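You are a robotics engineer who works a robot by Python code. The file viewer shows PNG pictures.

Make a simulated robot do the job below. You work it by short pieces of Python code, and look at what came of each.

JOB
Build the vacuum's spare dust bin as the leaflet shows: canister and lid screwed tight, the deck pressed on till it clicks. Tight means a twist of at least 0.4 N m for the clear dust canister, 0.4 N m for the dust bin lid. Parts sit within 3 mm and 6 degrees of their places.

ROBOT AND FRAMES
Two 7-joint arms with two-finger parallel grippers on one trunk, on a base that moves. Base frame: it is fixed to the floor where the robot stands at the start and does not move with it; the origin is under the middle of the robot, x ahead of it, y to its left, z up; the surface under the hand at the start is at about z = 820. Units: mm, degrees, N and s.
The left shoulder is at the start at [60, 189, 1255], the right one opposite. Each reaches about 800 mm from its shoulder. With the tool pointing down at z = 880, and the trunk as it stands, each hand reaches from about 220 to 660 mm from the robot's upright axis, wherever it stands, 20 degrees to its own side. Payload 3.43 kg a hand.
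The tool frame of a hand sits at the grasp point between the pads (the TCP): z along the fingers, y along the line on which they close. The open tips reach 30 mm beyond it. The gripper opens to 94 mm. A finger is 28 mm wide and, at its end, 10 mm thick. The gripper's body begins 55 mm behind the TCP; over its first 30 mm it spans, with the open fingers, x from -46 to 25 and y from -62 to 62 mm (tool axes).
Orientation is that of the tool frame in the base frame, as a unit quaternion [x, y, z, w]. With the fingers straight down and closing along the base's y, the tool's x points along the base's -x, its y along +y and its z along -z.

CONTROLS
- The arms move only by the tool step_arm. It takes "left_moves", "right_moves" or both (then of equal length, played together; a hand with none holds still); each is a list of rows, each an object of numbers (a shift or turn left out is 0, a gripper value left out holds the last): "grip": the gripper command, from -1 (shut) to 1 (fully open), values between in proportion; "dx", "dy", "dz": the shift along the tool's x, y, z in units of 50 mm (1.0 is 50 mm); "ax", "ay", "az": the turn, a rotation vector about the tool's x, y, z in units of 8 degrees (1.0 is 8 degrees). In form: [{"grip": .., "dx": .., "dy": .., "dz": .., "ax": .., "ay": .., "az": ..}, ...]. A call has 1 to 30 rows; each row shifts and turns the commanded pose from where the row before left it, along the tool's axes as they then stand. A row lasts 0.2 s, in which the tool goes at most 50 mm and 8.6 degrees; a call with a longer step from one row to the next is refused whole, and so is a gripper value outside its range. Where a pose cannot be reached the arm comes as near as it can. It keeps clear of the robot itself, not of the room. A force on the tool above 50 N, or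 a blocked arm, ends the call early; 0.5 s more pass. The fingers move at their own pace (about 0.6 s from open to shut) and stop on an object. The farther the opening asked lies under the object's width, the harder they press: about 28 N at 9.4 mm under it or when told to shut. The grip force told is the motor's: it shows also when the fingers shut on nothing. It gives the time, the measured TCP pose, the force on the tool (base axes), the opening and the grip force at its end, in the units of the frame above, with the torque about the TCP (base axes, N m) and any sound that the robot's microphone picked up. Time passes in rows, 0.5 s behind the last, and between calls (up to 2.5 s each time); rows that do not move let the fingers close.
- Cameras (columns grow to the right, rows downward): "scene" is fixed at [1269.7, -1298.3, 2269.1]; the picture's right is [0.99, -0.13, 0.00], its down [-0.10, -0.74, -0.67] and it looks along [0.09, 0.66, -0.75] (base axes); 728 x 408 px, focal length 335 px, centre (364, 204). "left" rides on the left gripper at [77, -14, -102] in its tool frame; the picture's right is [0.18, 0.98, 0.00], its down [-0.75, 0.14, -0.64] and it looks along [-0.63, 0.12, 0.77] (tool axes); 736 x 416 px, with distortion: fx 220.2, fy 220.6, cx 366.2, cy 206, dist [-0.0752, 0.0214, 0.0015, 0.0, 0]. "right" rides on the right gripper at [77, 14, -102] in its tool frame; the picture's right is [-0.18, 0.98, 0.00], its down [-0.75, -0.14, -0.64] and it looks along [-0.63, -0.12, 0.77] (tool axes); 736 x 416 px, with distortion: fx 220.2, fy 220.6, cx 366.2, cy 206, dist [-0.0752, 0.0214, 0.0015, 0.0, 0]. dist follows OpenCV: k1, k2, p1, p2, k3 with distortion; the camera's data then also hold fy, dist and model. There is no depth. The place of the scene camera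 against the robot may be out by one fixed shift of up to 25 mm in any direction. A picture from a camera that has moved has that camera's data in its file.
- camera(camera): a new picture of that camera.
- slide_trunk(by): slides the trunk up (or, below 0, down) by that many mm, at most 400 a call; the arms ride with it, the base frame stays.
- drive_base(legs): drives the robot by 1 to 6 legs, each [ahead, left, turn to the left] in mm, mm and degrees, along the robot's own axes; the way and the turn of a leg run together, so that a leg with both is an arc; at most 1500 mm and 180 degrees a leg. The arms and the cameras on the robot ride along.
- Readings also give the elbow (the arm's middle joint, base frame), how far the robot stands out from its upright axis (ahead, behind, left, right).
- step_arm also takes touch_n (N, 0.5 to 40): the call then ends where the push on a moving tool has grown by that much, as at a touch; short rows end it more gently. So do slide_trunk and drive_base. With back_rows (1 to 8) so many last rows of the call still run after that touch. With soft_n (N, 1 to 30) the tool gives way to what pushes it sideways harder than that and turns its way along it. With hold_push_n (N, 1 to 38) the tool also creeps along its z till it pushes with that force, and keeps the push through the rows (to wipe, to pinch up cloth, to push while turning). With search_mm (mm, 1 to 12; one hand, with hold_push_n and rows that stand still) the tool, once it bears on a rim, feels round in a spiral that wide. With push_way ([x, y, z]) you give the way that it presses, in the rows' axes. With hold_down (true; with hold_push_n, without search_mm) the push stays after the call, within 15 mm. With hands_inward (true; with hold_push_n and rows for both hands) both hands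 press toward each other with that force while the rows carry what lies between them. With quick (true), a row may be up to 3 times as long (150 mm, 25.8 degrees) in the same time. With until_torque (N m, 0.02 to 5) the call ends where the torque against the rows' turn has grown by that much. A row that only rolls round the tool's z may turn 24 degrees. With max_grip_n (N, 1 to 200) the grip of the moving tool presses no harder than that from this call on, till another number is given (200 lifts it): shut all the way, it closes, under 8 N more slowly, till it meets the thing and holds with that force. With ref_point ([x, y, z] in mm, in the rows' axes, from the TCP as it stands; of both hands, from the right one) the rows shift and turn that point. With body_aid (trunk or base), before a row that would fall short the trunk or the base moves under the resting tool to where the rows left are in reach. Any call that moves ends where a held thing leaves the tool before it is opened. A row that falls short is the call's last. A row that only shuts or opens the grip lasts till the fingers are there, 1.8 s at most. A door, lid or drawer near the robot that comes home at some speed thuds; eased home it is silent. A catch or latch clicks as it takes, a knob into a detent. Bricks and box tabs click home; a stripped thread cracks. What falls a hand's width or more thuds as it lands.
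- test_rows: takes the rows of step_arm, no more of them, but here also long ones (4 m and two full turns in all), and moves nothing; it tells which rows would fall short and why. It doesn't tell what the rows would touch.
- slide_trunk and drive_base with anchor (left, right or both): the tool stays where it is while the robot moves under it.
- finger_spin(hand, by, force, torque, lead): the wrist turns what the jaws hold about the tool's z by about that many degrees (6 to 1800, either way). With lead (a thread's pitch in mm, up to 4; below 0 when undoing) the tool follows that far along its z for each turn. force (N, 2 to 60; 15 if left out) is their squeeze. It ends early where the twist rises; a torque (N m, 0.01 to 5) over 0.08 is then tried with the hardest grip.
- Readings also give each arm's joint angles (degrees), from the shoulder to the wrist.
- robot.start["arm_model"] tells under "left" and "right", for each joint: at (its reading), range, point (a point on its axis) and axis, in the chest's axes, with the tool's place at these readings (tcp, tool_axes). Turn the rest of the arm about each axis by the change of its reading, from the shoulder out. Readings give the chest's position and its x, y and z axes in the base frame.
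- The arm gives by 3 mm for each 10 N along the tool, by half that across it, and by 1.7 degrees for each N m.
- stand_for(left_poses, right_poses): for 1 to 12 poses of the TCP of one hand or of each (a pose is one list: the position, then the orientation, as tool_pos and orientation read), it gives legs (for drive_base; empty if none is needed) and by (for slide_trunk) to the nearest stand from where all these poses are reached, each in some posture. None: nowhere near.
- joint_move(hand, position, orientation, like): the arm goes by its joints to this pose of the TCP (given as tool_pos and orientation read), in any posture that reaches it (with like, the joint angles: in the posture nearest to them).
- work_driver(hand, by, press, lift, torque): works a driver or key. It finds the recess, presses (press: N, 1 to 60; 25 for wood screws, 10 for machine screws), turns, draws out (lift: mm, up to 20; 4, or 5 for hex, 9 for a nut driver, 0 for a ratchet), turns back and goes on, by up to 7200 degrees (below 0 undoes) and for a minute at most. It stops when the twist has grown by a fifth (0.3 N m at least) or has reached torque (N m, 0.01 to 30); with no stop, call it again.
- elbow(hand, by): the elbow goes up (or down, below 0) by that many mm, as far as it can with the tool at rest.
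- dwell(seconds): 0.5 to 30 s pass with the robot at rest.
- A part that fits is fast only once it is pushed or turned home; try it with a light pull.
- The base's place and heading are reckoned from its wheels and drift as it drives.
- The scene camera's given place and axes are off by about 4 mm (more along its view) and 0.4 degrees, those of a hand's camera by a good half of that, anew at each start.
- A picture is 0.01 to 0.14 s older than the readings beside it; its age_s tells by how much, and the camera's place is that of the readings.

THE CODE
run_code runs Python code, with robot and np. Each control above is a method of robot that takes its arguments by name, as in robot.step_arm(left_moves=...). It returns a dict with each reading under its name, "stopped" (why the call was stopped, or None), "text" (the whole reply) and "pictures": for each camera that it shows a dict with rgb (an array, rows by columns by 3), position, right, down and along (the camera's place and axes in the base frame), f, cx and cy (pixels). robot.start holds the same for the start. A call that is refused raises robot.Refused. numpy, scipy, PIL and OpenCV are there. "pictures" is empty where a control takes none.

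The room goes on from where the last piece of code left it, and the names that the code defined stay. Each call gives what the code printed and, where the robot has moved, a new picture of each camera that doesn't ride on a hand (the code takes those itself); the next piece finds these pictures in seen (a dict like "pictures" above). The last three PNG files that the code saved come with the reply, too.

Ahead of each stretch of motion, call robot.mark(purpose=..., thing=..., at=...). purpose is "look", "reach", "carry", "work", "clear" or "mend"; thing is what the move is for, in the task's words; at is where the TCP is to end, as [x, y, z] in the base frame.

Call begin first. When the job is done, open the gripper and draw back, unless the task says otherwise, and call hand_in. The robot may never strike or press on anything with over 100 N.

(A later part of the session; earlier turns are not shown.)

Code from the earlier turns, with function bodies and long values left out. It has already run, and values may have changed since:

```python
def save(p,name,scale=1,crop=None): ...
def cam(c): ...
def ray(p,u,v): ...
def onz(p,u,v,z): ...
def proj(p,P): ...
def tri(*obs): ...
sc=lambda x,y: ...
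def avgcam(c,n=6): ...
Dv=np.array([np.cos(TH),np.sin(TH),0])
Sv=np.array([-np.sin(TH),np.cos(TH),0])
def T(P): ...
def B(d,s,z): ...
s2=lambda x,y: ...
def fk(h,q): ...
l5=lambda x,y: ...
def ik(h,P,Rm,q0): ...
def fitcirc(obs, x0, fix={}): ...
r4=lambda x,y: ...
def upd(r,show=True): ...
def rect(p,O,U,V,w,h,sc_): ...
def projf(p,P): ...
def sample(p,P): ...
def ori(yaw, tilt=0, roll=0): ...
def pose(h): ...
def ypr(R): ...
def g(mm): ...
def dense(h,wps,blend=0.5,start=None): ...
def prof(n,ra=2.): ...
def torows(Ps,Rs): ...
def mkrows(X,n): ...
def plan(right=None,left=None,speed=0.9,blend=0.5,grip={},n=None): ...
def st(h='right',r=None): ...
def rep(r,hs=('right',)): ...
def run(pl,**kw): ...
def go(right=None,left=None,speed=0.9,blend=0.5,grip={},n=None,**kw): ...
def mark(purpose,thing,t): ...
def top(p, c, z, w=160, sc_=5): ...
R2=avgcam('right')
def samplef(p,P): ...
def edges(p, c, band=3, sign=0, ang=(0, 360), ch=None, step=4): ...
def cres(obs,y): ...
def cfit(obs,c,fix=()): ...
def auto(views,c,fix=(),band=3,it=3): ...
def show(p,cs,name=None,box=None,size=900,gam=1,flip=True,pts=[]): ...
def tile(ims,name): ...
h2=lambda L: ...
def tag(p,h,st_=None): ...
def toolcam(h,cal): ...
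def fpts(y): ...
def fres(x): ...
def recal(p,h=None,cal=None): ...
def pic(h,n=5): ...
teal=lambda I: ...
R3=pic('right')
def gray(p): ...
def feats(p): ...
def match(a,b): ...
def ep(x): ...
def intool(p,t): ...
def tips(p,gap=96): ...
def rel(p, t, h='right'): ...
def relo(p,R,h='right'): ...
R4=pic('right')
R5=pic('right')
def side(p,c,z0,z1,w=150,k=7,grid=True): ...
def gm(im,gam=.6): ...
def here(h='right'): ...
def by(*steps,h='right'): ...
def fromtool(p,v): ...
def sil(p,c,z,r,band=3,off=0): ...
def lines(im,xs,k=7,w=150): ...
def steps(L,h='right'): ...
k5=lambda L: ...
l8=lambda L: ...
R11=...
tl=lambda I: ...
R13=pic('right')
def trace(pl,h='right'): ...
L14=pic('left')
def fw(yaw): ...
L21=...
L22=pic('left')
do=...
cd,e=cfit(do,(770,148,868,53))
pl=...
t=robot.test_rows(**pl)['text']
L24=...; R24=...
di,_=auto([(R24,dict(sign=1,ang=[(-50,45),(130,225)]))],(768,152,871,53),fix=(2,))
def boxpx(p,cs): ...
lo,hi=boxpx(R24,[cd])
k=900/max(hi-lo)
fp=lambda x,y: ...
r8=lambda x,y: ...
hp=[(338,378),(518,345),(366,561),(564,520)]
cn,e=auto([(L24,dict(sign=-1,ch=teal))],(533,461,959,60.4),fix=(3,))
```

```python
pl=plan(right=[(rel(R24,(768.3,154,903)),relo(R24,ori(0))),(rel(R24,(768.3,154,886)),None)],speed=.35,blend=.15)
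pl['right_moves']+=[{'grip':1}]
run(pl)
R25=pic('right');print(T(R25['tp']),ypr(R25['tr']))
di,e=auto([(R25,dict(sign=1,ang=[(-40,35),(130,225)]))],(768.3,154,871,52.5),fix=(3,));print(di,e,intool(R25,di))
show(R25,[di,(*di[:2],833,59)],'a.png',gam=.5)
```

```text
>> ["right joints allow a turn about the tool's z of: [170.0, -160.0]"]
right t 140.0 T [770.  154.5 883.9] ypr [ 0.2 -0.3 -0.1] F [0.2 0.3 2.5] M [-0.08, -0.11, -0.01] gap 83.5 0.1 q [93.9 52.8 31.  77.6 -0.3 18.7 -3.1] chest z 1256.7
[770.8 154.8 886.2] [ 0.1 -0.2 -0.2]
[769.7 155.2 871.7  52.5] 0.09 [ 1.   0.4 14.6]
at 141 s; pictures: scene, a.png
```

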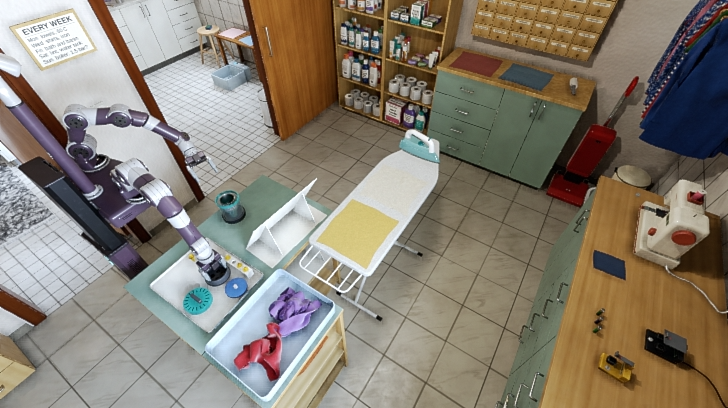

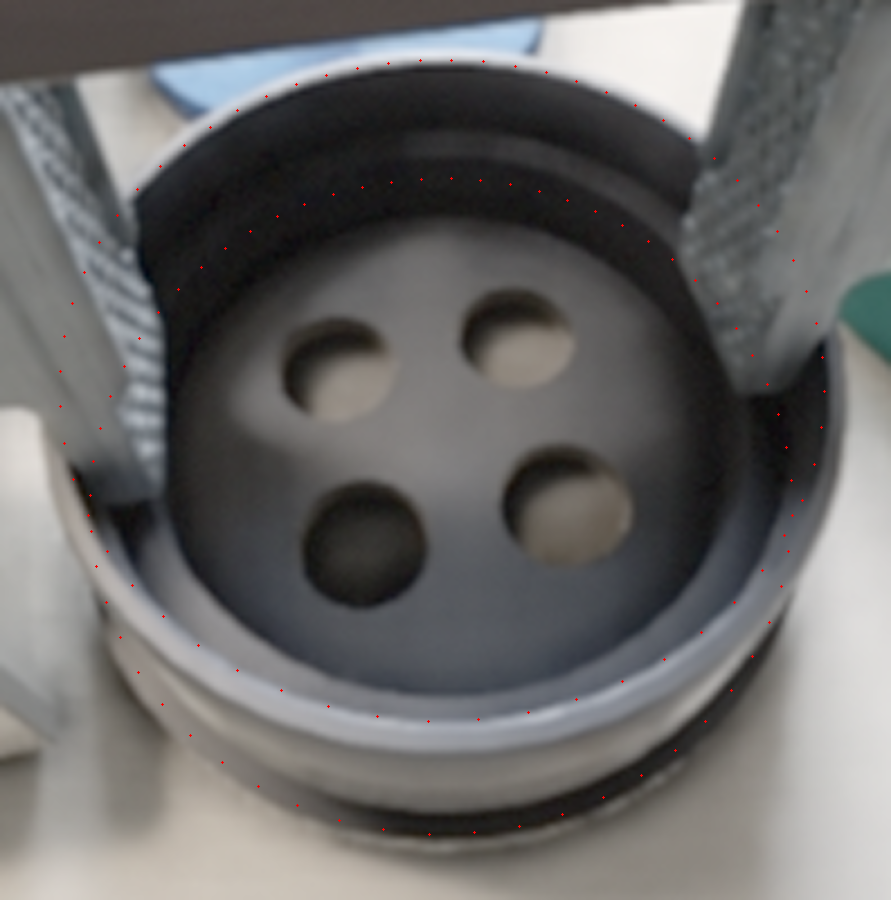

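```python
mark('carry','deck',(534,461.5,1013))
go(right=[((765,158,965),ori(2)),((620,340,1045),ori(38)),((540,455,1045),ori(55)),((534,461.5,1027),ori(55))],speed=.8,blend=.3)
R26=pic('right');L26=pic('left');print(T(R26['tp']),ypr(R26['tr']))
A1=np.array([534.5,461.5])
di,e=auto([(R26,dict(sign=1,ang=[(15,90),(185,280)]))],(*fromtool(R26,[1,.4,14.6]),52.5),fix=(3,));print(di,e,intool(R26,di))
cs=[di,(*di[:2],di[2]-38,59),(*A1,960.3,60.4),(*A1,948.3,60.4)]
tile([show(R26,cs,gam=.5),lines(gm(side(L26,A1,910,1035,140,7)[0],.5),(-60,0,60),w=140)],'a.png')
```

```text
>> ["right joints allow a turn about the tool's z of: [160.0, -170.0]"]
right t 144.8 T [ 533.6  458.9 1025.5] ypr [55.   0.1 -0.2] F [-0.2 -0.5 -1.9] M [0.01, -0.02, -0.01] gap 83.5 0.1 q [ 31.6  19.6  34.1 105.9  -0.6  20.2   4.6] chest z 1257.6
[ 532.9  460.6 1025.5] [55.1  0.2 -0.2]
[ 532.5  459.2 1011.7   52.5] 0.11 [ 1.5 -0.4 13.8]
at 147 s; pictures: scene, a.png
```

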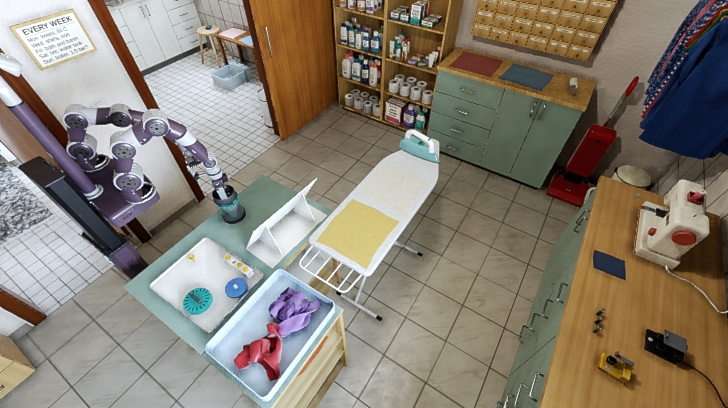

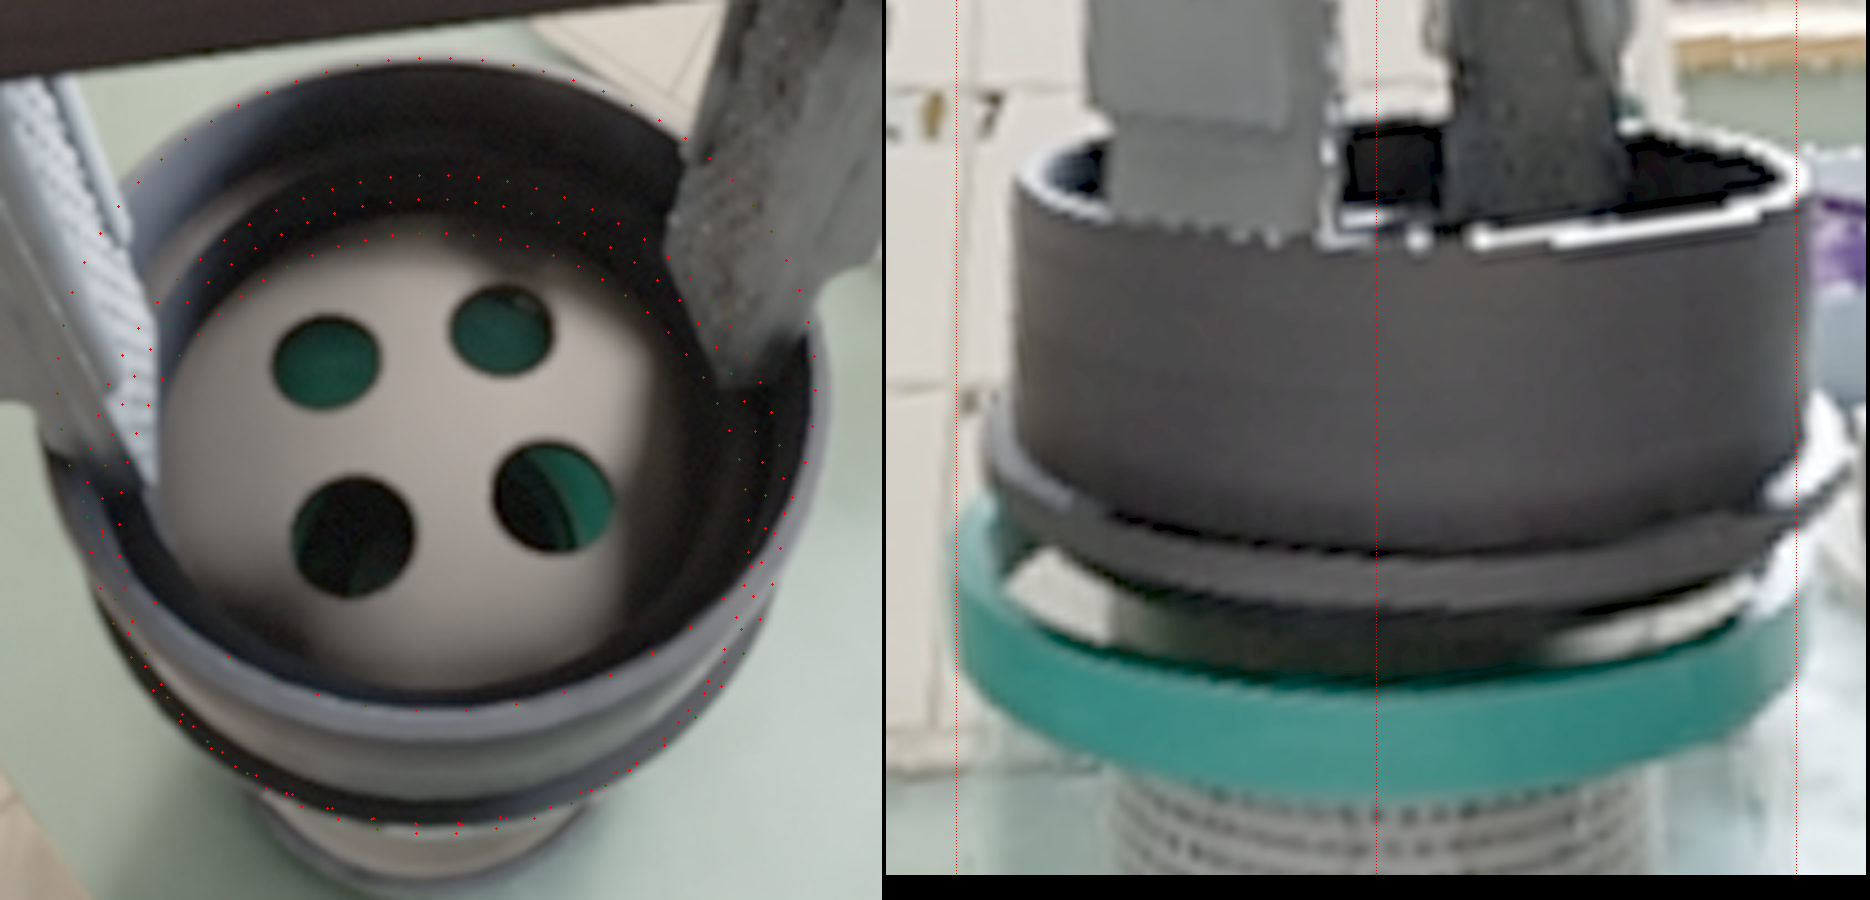

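```python
for z in (1003,995,987,980): print('deck',sil(L26,A1,z,56.5,off=5))
print('ring',sil(L26,A1,952,61.8,off=.5),sil(L24,A1,952,61.8,off=.5),side(L26,A1,910,915)[1])
cb,e=auto([(R26,dict(sign=1,ang=(185,275),step=2))],(*A1,843,59.4),fix=(2,3),band=3);print('inner rim',cb,e)
cb2,e=auto([(R26,dict(sign=1,ang=(185,275),step=2,ch=lambda I:I[...,1]-I[...,2]))],(*A1,843,62.5),fix=(2,3),band=3);print('outer rim',cb2,e)
hs=[]
for a in (45,135,225,315):
    c,e=auto([(R26,dict(sign=1,step=10))],(*(di[:3]+23*fw(55+a)+[0,0,-36.5]),9.8),fix=(2,));hs.append(c);print(c,e)
print(np.mean(hs,0))
tile([gm(top(R26,A1,843,150,7),.55)],'a.png')
show(R26,[cb,cb2],'b.png',box=(310,60,420,110),size=1300,gam=.55)
```

```text
deck [1003.     4.9   57.3]
deck [995.    4.9  57.3]
deck [987.    4.8  57. ]
deck [980.    4.9  57.1]
ring [952.   -0.5  60.6] [952.   -1.3  61.6] [-0.1 -1.   0. ]
inner rim [533.3 459.7 843.   59.4] 0.3
outer rim [534.1 462.9 843.   62.5] 0.17
[528.1 482.4 975.2  10.2] 0.09
[510.1 455.4 975.2  10.3] 0.08
[537.1 437.4 975.2  10.2] 0.08
[555.1 464.5 975.2  10.2] 0.11
[532.6 459.9 975.2  10.2]
at 147 s; pictures: a.png, b.png
```

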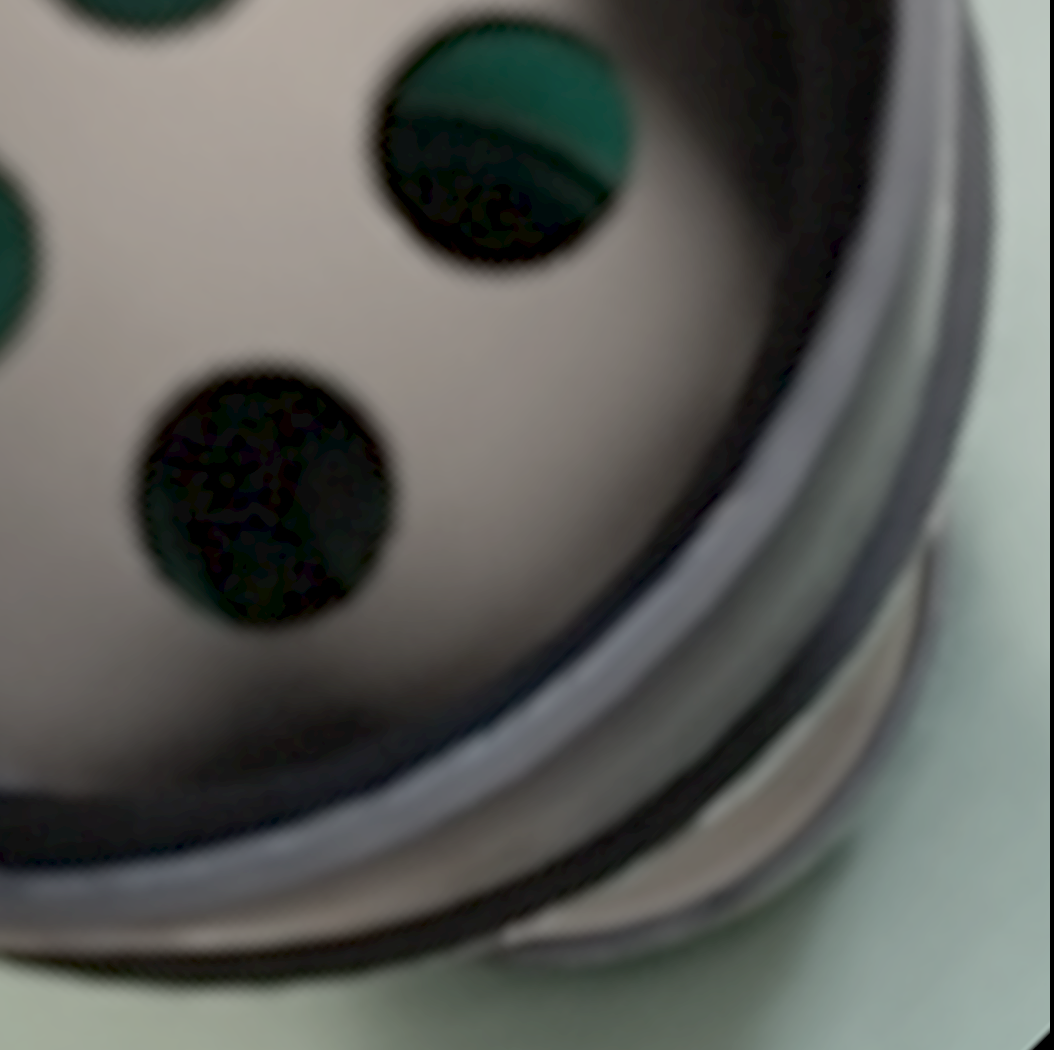

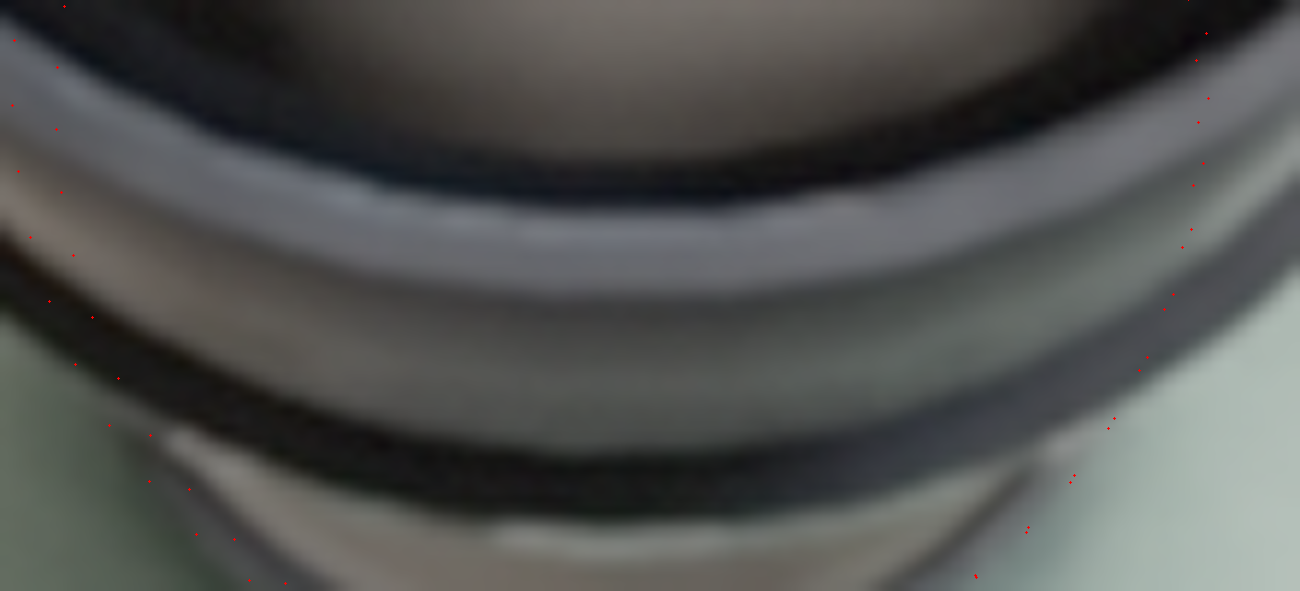

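```python
run({'right_moves':steps([(1.1,3,-.5)]+[(1.4,3.7,-z) for z in (2,4.5,7,9.5,12,14.5,17)])},touch_n=5)
R27=pic('right');L27=pic('left');print(T(R27['tp']),ypr(R27['tr']))
for z in (995,987,980): print('deck',sil(L27,A1,z,56.5,off=1))
tile([lines(gm(side(L27,A1,910,1035,140,7)[0],.5),(-60,0,60),w=140)],'a.png')
```

```text
STOPPED stopped in row 8 (right hand): the force on the tool changed by as much as was asked; the commanded pose now lies on the row's line, as far along as the tool got
  >> ["right joints allow a turn about the tool's z of: [160.0, -170.0]", 'heard: snap', "stopped in row 8 (right hand): the force on the tool changed by as much as was asked; the commanded pose now lies on the row's line, as far along as the tool got"]
right t 151.4 T [ 535.2  464.9 1013.6] ypr [55.1 -0.2 -0.1] F [ 0.5  0.7 -0.4] M [-0.16, 0.11, 0.01] gap 83.5 0.1 q [ 31.4  22.2  34.3 103.8  -0.4  19.8   4.5] chest z 1257.5
[ 533.1  465.5 1014.1] [55.1 -0.2 -0.2]
deck [995.   -0.7  56.9]
deck [987.   -0.6  57. ]
deck [980.   -1.1  56.6]
at 154 s; pictures: scene, a.png
```

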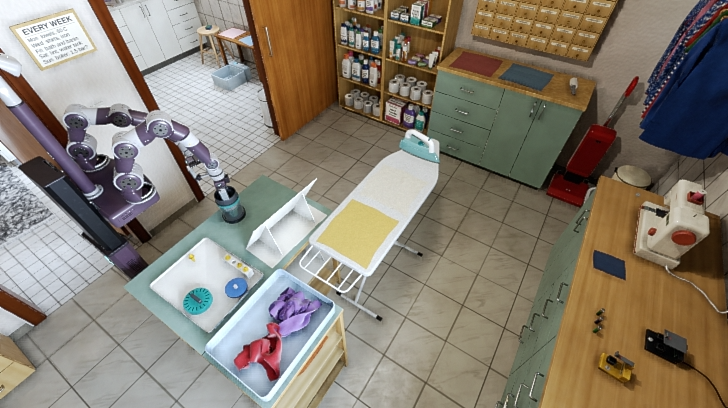

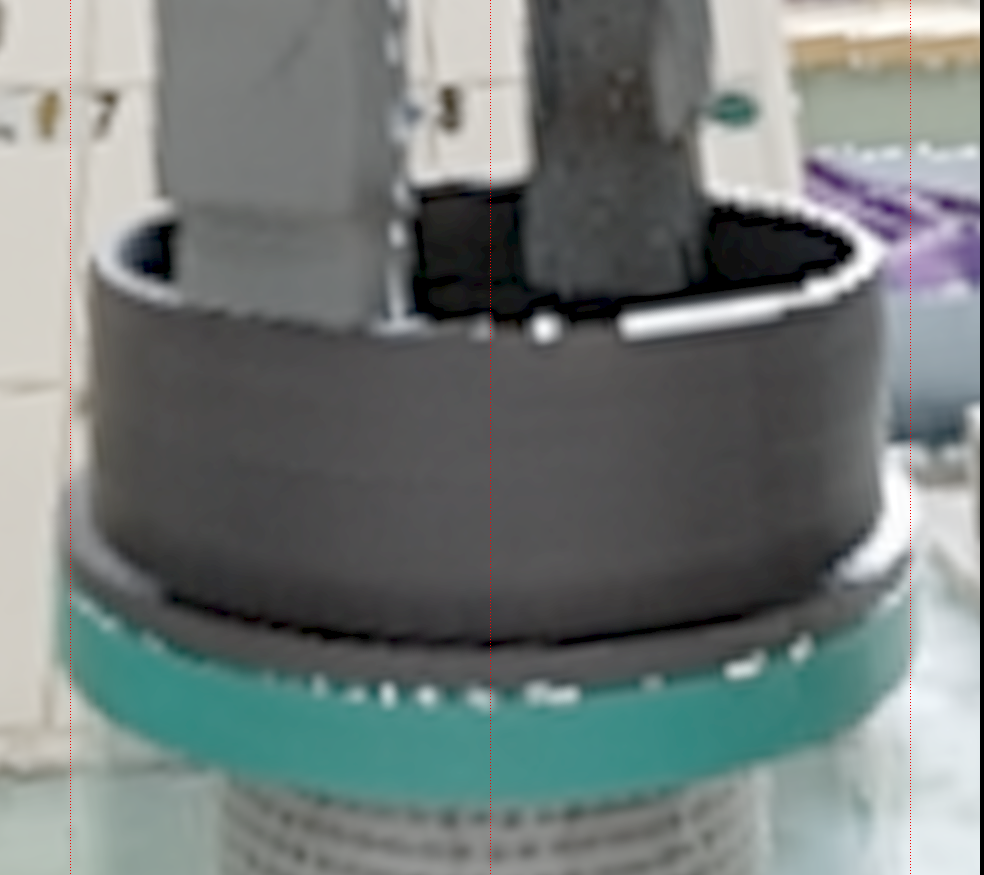

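```python
mark('work','deck',here())
run({'right_moves':[{'grip':1,'dz':.07},{'dz':.07},{}]})
run({'right_moves':[{'dz':-.1},{'dz':-.08},{},{}]})
R28=pic('right');L28=pic('left');print(T(R28['tp']),ypr(R28['tr']))
tile([lines(gm(side(L28,A1,780,1035,150,4)[0],.5),(-60,0,60),w=150,k=4)],'a.png')
save(R28,'r.png',2)
```

```text
>> ["right joints allow a turn about the tool's z of: [160.0, -170.0]"]
right t 154.6 T [ 535.1  464.9 1013.5] ypr [55.1 -0.1 -0.1] F [ 1.9 -0.6 15.7] M [-0.33, 0.18, 0.01] gap 83.5 0.1 q [ 31.3  22.5  34.4 103.5  -0.5  19.7   4.7] chest z 1257.0
  >> ['left_mean force: [0.33, -0.04, -0.05]', 'right_mean force: [-0.31, 0.1, -4.84]', "right joints allow a turn about the tool's z of: [160.0, -170.0]"]
right t 155.9 T [ 535.4  464.5 1013.8] ypr [55.1  0.1 -0. ] F [ 0.1 -0.2 -5.6] M [0.01, -0.0, 0.02] gap 83.5 0.0 q [ 31.4  21.8  34.5 104.2  -0.4  19.2   4.6] chest z 1257.8
[ 535.4  466.9 1016.3] [55.1  0.2 -0.2]
at 158 s; pictures: scene, a.png, r.png
```

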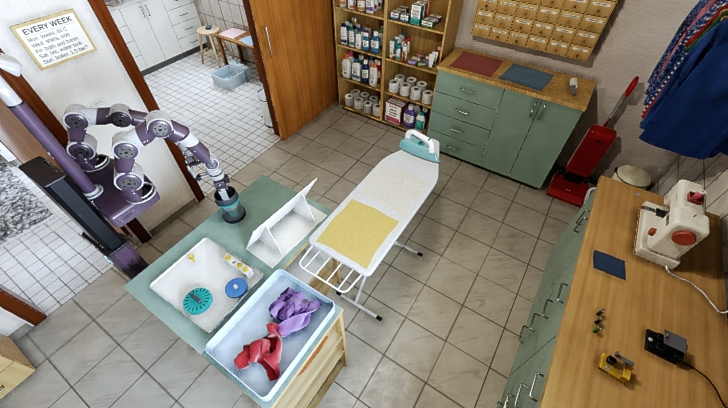

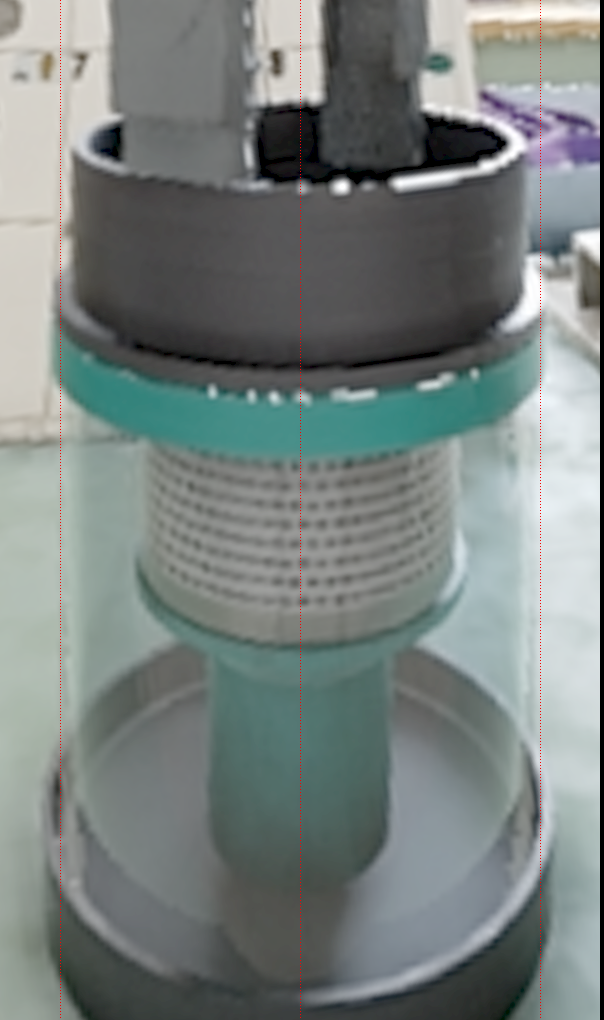

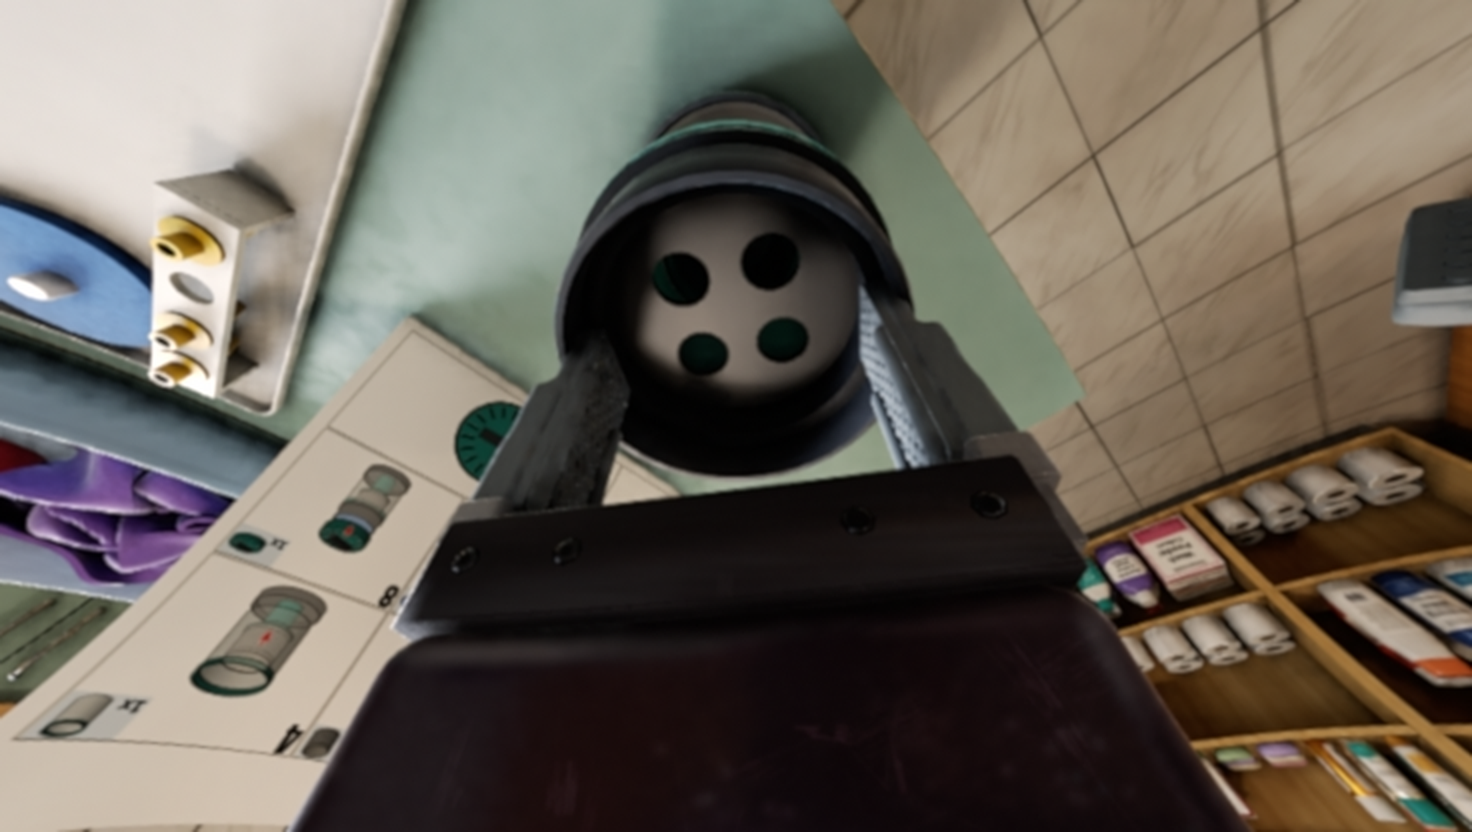

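```python
a7=lambda x,y:(x/7,150+y/7)
for n,o in [('c1',[(R28,167/2,247/2),(R5,*a7(823,685)),(R11,*r8(487,972))]),('c3',[(R28,163/2,340/2),(R5,*a7(950,917)),(R11,*r8(22,845))]),('c4',[(R28,163/2,379/2),(R5,*a7(1003,1012)),(R11,237/2,402/2)]),
            ('loose',[(R2,587/2,214/2),(R3,515/2,234/2),(R11,662/2,431/2),(L24,419/2,195/2)]),('knob',[(R28,26/2,289/2),(R5,*a7(708,825)),(R11,229/2,267/2)])]:
    X,e=tri(*o);print(n,T(X),np.array(e))
def holes(p,c,z,a0=10,r=10.2,skip=()):
    out=[]
    for i in range(4):
        if i in skip: out.append(np.full(4,np.nan));continue
        h,e=auto([(p,dict(sign=1,step=10))],(*(np.r_[c[:2],z]+23*fw(a0+90*i)),r),fix=(2,),band=4);out.append(h)
    return np.array(out)
for p in (R27,R28):
    di,e=auto([(p,dict(sign=1,ang=[(15,90),(185,280)]))],(*fromtool(p,[1,.4,14.6]),52.5),fix=(3,));print(di,e,intool(p,di))
    H=holes(p,di,di[2]-36.5);print(H,H.mean(0))
def conecs(t): return [(*t[:3],6),(*t[:2],t[2]-13,13),(*t[:2],t[2]-15,13),(*t[:2],t[2]-15,9.3),(*t[:2],t[2]-49,4)]
X,_=tri((R2,587/2,214/2),(R3,515/2,234/2),(R11,662/2,431/2),(L24,419/2,195/2));CL=T(X)
tile([show(p,conecs(CL),size=500) for p in (R3,R4,R13,L24)],'a.png')
tile([show(p,conecs(CL),size=700) for p in (L21,L22)],'b.png')
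```

```text
c1 [757.6 238.4 881.8] [0.6 0.5 0.1]
c3 [837.5 240.8 882. ] [1.2 1.1 0.2]
c4 [880.6 241.9 881.3] [1.2 1.3 0.1]
loose [600.9 144.3 877.4] [0.3 0.6 1.6 1.7]
knob [893.6 157.  848.3] [2.4 0.7 1.8]
[532.6 464.1 999.9  52.5] 0.12 [ 1.4 -0.4 14.1]
[[555.  469.2 963.4  10.2]
 [528.  487.2 963.4  10.2]
 [510.  460.3 963.4  10.3]
 [537.1 442.2 963.4  10.2]] [532.6 464.7 963.4  10.2]
[ 534.9  465.5 1002.4   52.5] 0.1 [ 1.4 -0.4 13.9]
[[557.5 470.8 965.9  10.2]
 [530.5 488.7 965.9  10.2]
 [512.4 461.8 965.9  10.3]
 [539.5 443.7 965.9  10.2]] [535.  466.2 965.9  10.2]
at 158 s; pictures: a.png, b.png
```

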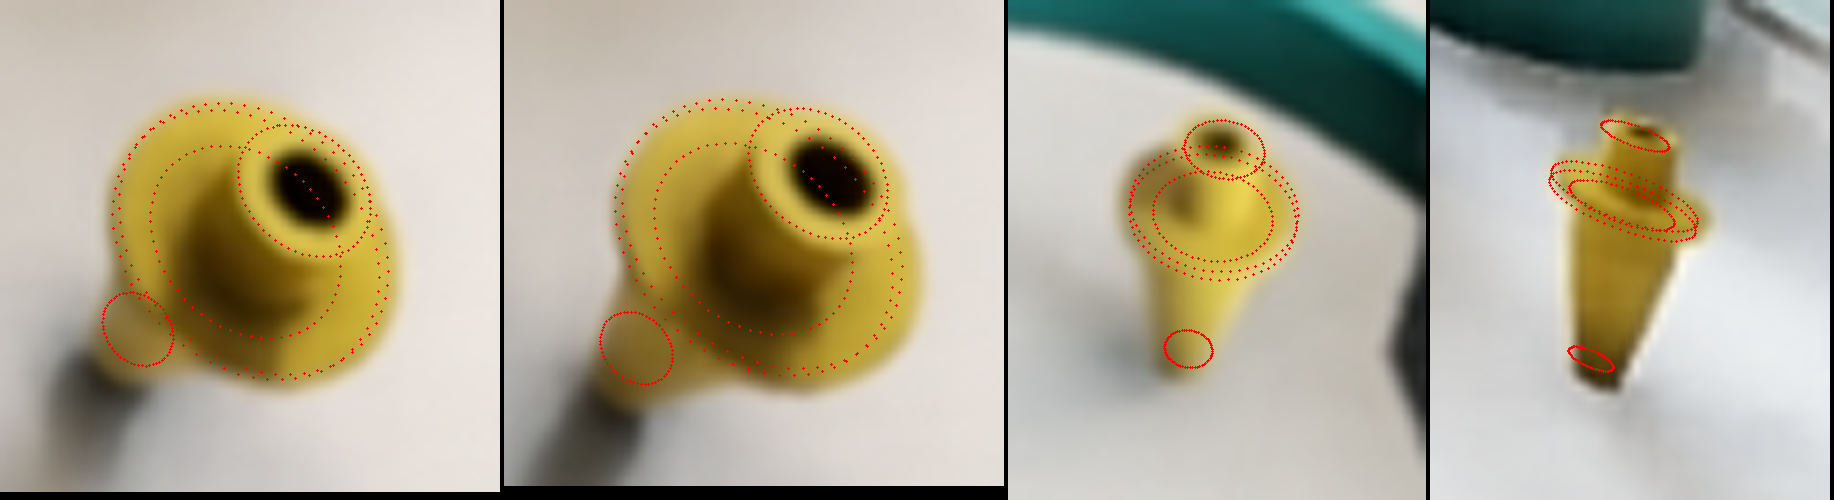

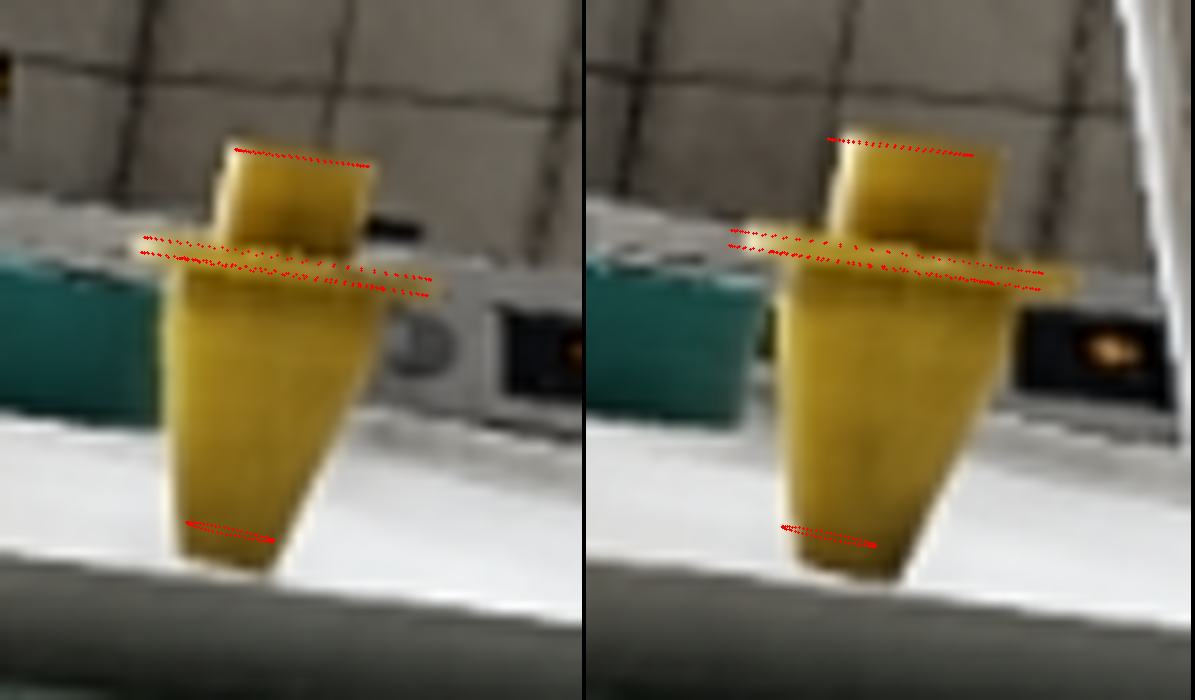

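```python
pl=plan(right=[((535.4,464.5,1062),ori(55)),((570,340,1058),ori(35)),((600.5,144,919),ori(10))],speed=.8,blend=.25,grip={'right':(26,.35)})
pl['right_moves']=[{'dz':.04},{'grip':g(74)}]+pl['right_moves']
t=robot.test_rows(**pl)['text'];print(t);print(trace(pl)[:9])
if t.startswith('every'):
    mark('reach','cyclone cone',(601,144,897.5))
    run(pl)
    R29=pic('right');L29=pic('left');print(T(R29['tp']),ypr(R29['tr']))
    yel=lambda I:(I[...,0]+I[...,1])/2-I[...,2]
    def conefit(p,t,yaw=10):
        c,e=auto([(p,dict(sign=1,step=12))],(*t[:3],3.2),fix=(2,),band=2.8,it=5)
        f,e2=auto([(p,dict(sign=-1,ch=yel,ang=(yaw+90,yaw+270),step=6))],(*c[:2],t[2]-14.5,13.8),fix=(2,),band=2.5)
        print('stem',c,e,intool(p,c),'flange',f,e2,intool(p,f));return c
    c=conefit(R29,CL)
    tile([show(p,conecs(c),pts=tips(R29,28),size=800) for p in (R29,L29)],'a.png')
```

```text
every row is in reach
[[ 535.4  464.5 1011.8   55.1    0.1   -0. ]
 [ 535.4  464.5 1011.8   55.1    0.1   -0. ]
 [ 535.4  464.5 1021.3   55.1    0.1   -0. ]
 [ 535.8  463.1 1048.4   54.8    0.    -0. ]
 [ 542.9  437.4 1059.1   50.6    0.    -0. ]
 [ 553.1  400.7 1057.9   44.7   -0.     0. ]
 [ 563.3  364.  1056.7   38.9   -0.     0. ]
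 [ 571.5  329.4 1047.9   33.7   -0.     0. ]
 [ 576.5  298.4 1026.5   29.7   -0.     0. ]]
  >> ["right joints allow a turn about the tool's z of: [350.0, -310.0]"]
right t 164.1 T [597.7 144.7 921.5] ypr [10.1  0.1  0. ] F [-0.2 -0.1  0.9] M [0.02, 0.03, 0.0] gap 26.1 0.1 q [ 98.8  23.4  56.  105.7  -1.5  -5.2 -16.7] chest z 1258.4
[598.  145.  922.4] [10.1  0.1  0. ]
stem [600.6 144.8 877.4   3.5] 0.09 [-2.4 -0.7 44.9] flange [599.3 144.7 862.9  13.1] 0.27 [-1.1 -0.5 59.4]
at 164 s; pictures: scene, a.png
```

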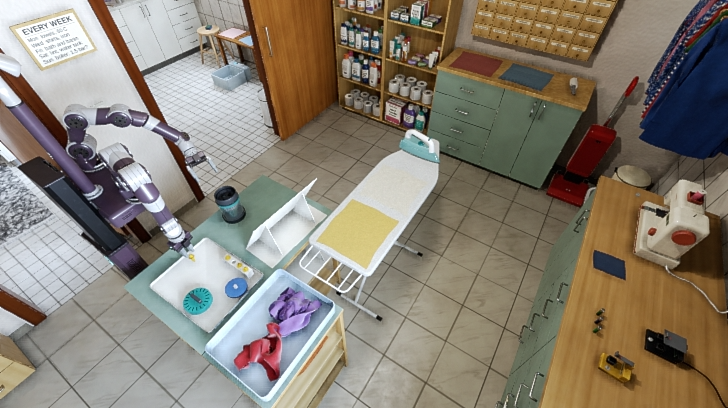

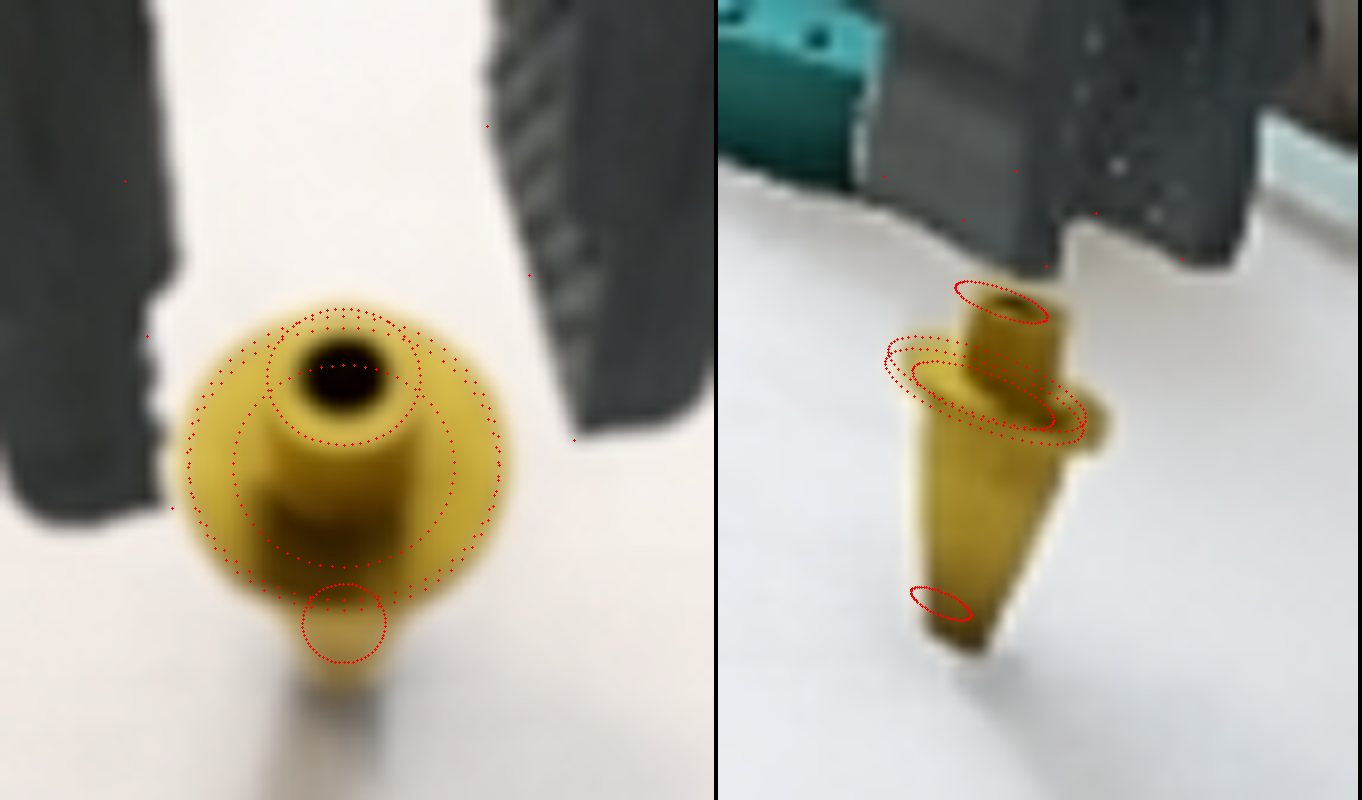

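```python
def trows(v,fr=(.25,.4,.25,.1),lat=(.6,.4,0,0)):
    return [dict(dx=float(v[0]*b/50),dy=float(v[1]*b/50),dz=float(v[2]*a/50)) for a,b in zip(fr,lat)]
def conecs(t): return [(*t[:3],6.3),(*t[:2],t[2]-13,13.8),(*t[:2],t[2]-15.5,13.8),(*t[:2],t[2]-54,4.3)]
run({'right_moves':trows((-2.4,-.9,24.4))+[{},{'grip':-1}]},max_grip_n=12)
R30=pic('right');L30=pic('left');print(T(R30['tp']),ypr(R30['tr']))
c=conefit(R30,fromtool(R30,[0,0,20.5]))
tile([show(p,conecs(c),pts=tips(R30,14),size=800) for p in (R30,L30)],'a.png')
```

```text
>> ['left_mean force: [-0.03, 0.23, 0.04]', 'right_mean force: [-0.07, 0.32, -0.23]', "right joints allow a turn about the tool's z of: [350.0, -310.0]"]
right t 166.5 T [600.4 142.9 895.1] ypr [ 9.6 -0.   0. ] F [ 0.1 -0.6 -0.3] M [0.02, -0.01, -0.03] gap 12.2 11.2 q [ 98.9  28.5  57.3 100.9  -0.9  -6.8 -17. ] chest z 1258.4
[603.  144.4 897.2] [9.7 0.1 0.1]
stem [603.8 144.1 876.7   3.4] 0.19 [-0.7 -0.4 20.5] flange [596.  144.6 862.2   9.8] 0.32 [ 6.9  1.4 35. ]
at 167 s; pictures: scene, a.png
```

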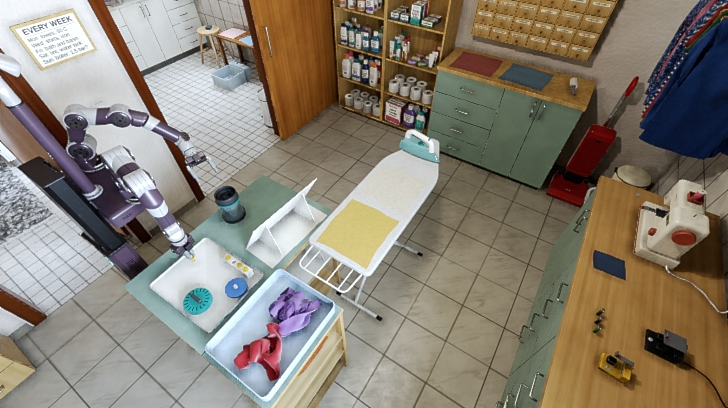

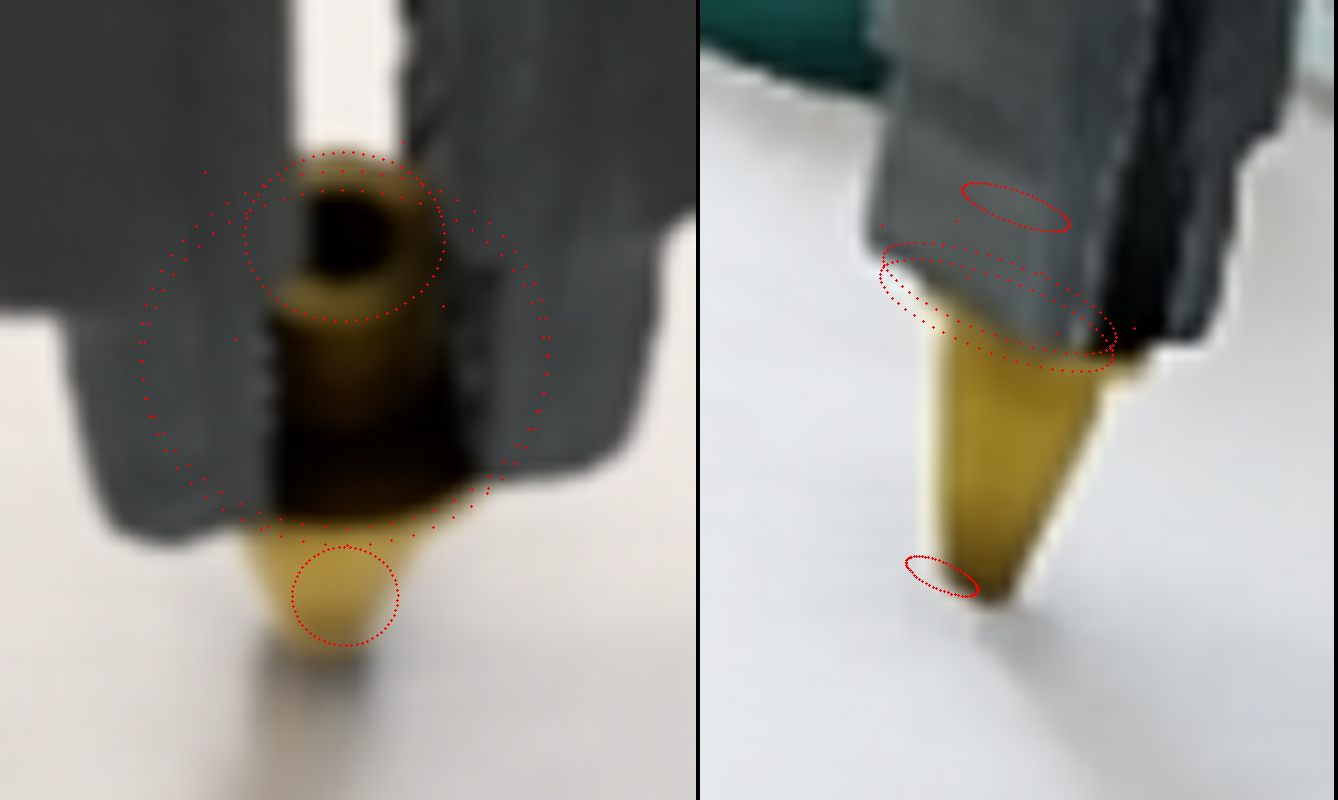

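```python
DK=np.array([534.,465.,964.3])
def hole(i): return DK+23*fw(11.3+90*i)
def carry_cone(i,yaw=10):
    p=here();H=hole(i)
    mark('carry','cyclone cone',H+[0,0,36])
    u=(H-p)*[1,1,0];u/=np.linalg.norm(u)
    pl=plan(right=[(p+[0,0,58],None),((*(H-u*110)[:2],1098),ori(yaw)),((*H[:2],1102),ori(yaw)),((*H[:2],1048),ori(yaw))],speed=.8,blend=.22)
    tr=trace(pl);print(tr[:3],tr[-5:])
    run(pl)
carry_cone(0)
R31=pic('right');L31=pic('left');print(T(R31['tp']),ypr(R31['tr']))
def deckfit(p,yaw=10,ang=None):
    di,e=auto([(p,dict(sign=1,ang=ang or [(yaw+95,yaw+265)]))],(*DK[:2],1000.8,52.5),fix=(2,),band=4,it=4);print('rim',di,e);return di
di=deckfit(R31)
H=holes(R31,di,964.3,11.3,skip=(0,));print(H)
tile([show(R31,[di,*H[1:]]+conecs(fromtool(R31,[-.5,0,20.5])),gam=.55),show(L31,[(*di[:3],55.3)]+conecs(fromtool(R31,[-.5,0,20.5])),gam=.6)],'a.png')
```

```text
[[600.4 142.9 904.4   9.6  -0.    0. ]
 [600.4 143.  932.4   9.6  -0.    0. ]
 [598.6 156.9 962.1   9.7  -0.    0. ]] [[ 564.3  412.1 1099.9   10.    -0.     0. ]
 [ 559.3  448.9 1101.1   10.    -0.     0. ]
 [ 556.6  469.2 1085.    10.    -0.     0. ]
 [ 556.6  469.5 1057.3   10.    -0.     0. ]
 [ 556.6  469.5 1048.    10.    -0.     0. ]]
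  >> ["right joints allow a turn about the tool's z of: [120.0, -220.0]"]
right t 169.9 T [ 557.   471.2 1047.8] ypr [10.2 -0.1 -0. ] F [ 0.4 -0.2  0.5] M [-0.02, -0.01, 0.0] gap 12.1 10.2 q [ 34.1  19.   32.3 102.   -0.1  26.6  46.6] chest z 1256.5
[ 557.1  471.4 1048.7] [10.2  0.2 -0. ]
rim [ 537.8  464.7 1000.8   54.8] 0.48
[[  nan   nan   nan   nan]
 [530.8 487.7 964.3  10.1]
 [513.4 460.8 964.3  10.1]
 [539.6 442.8 964.3  10.3]]
at 170 s; pictures: scene, a.png
```

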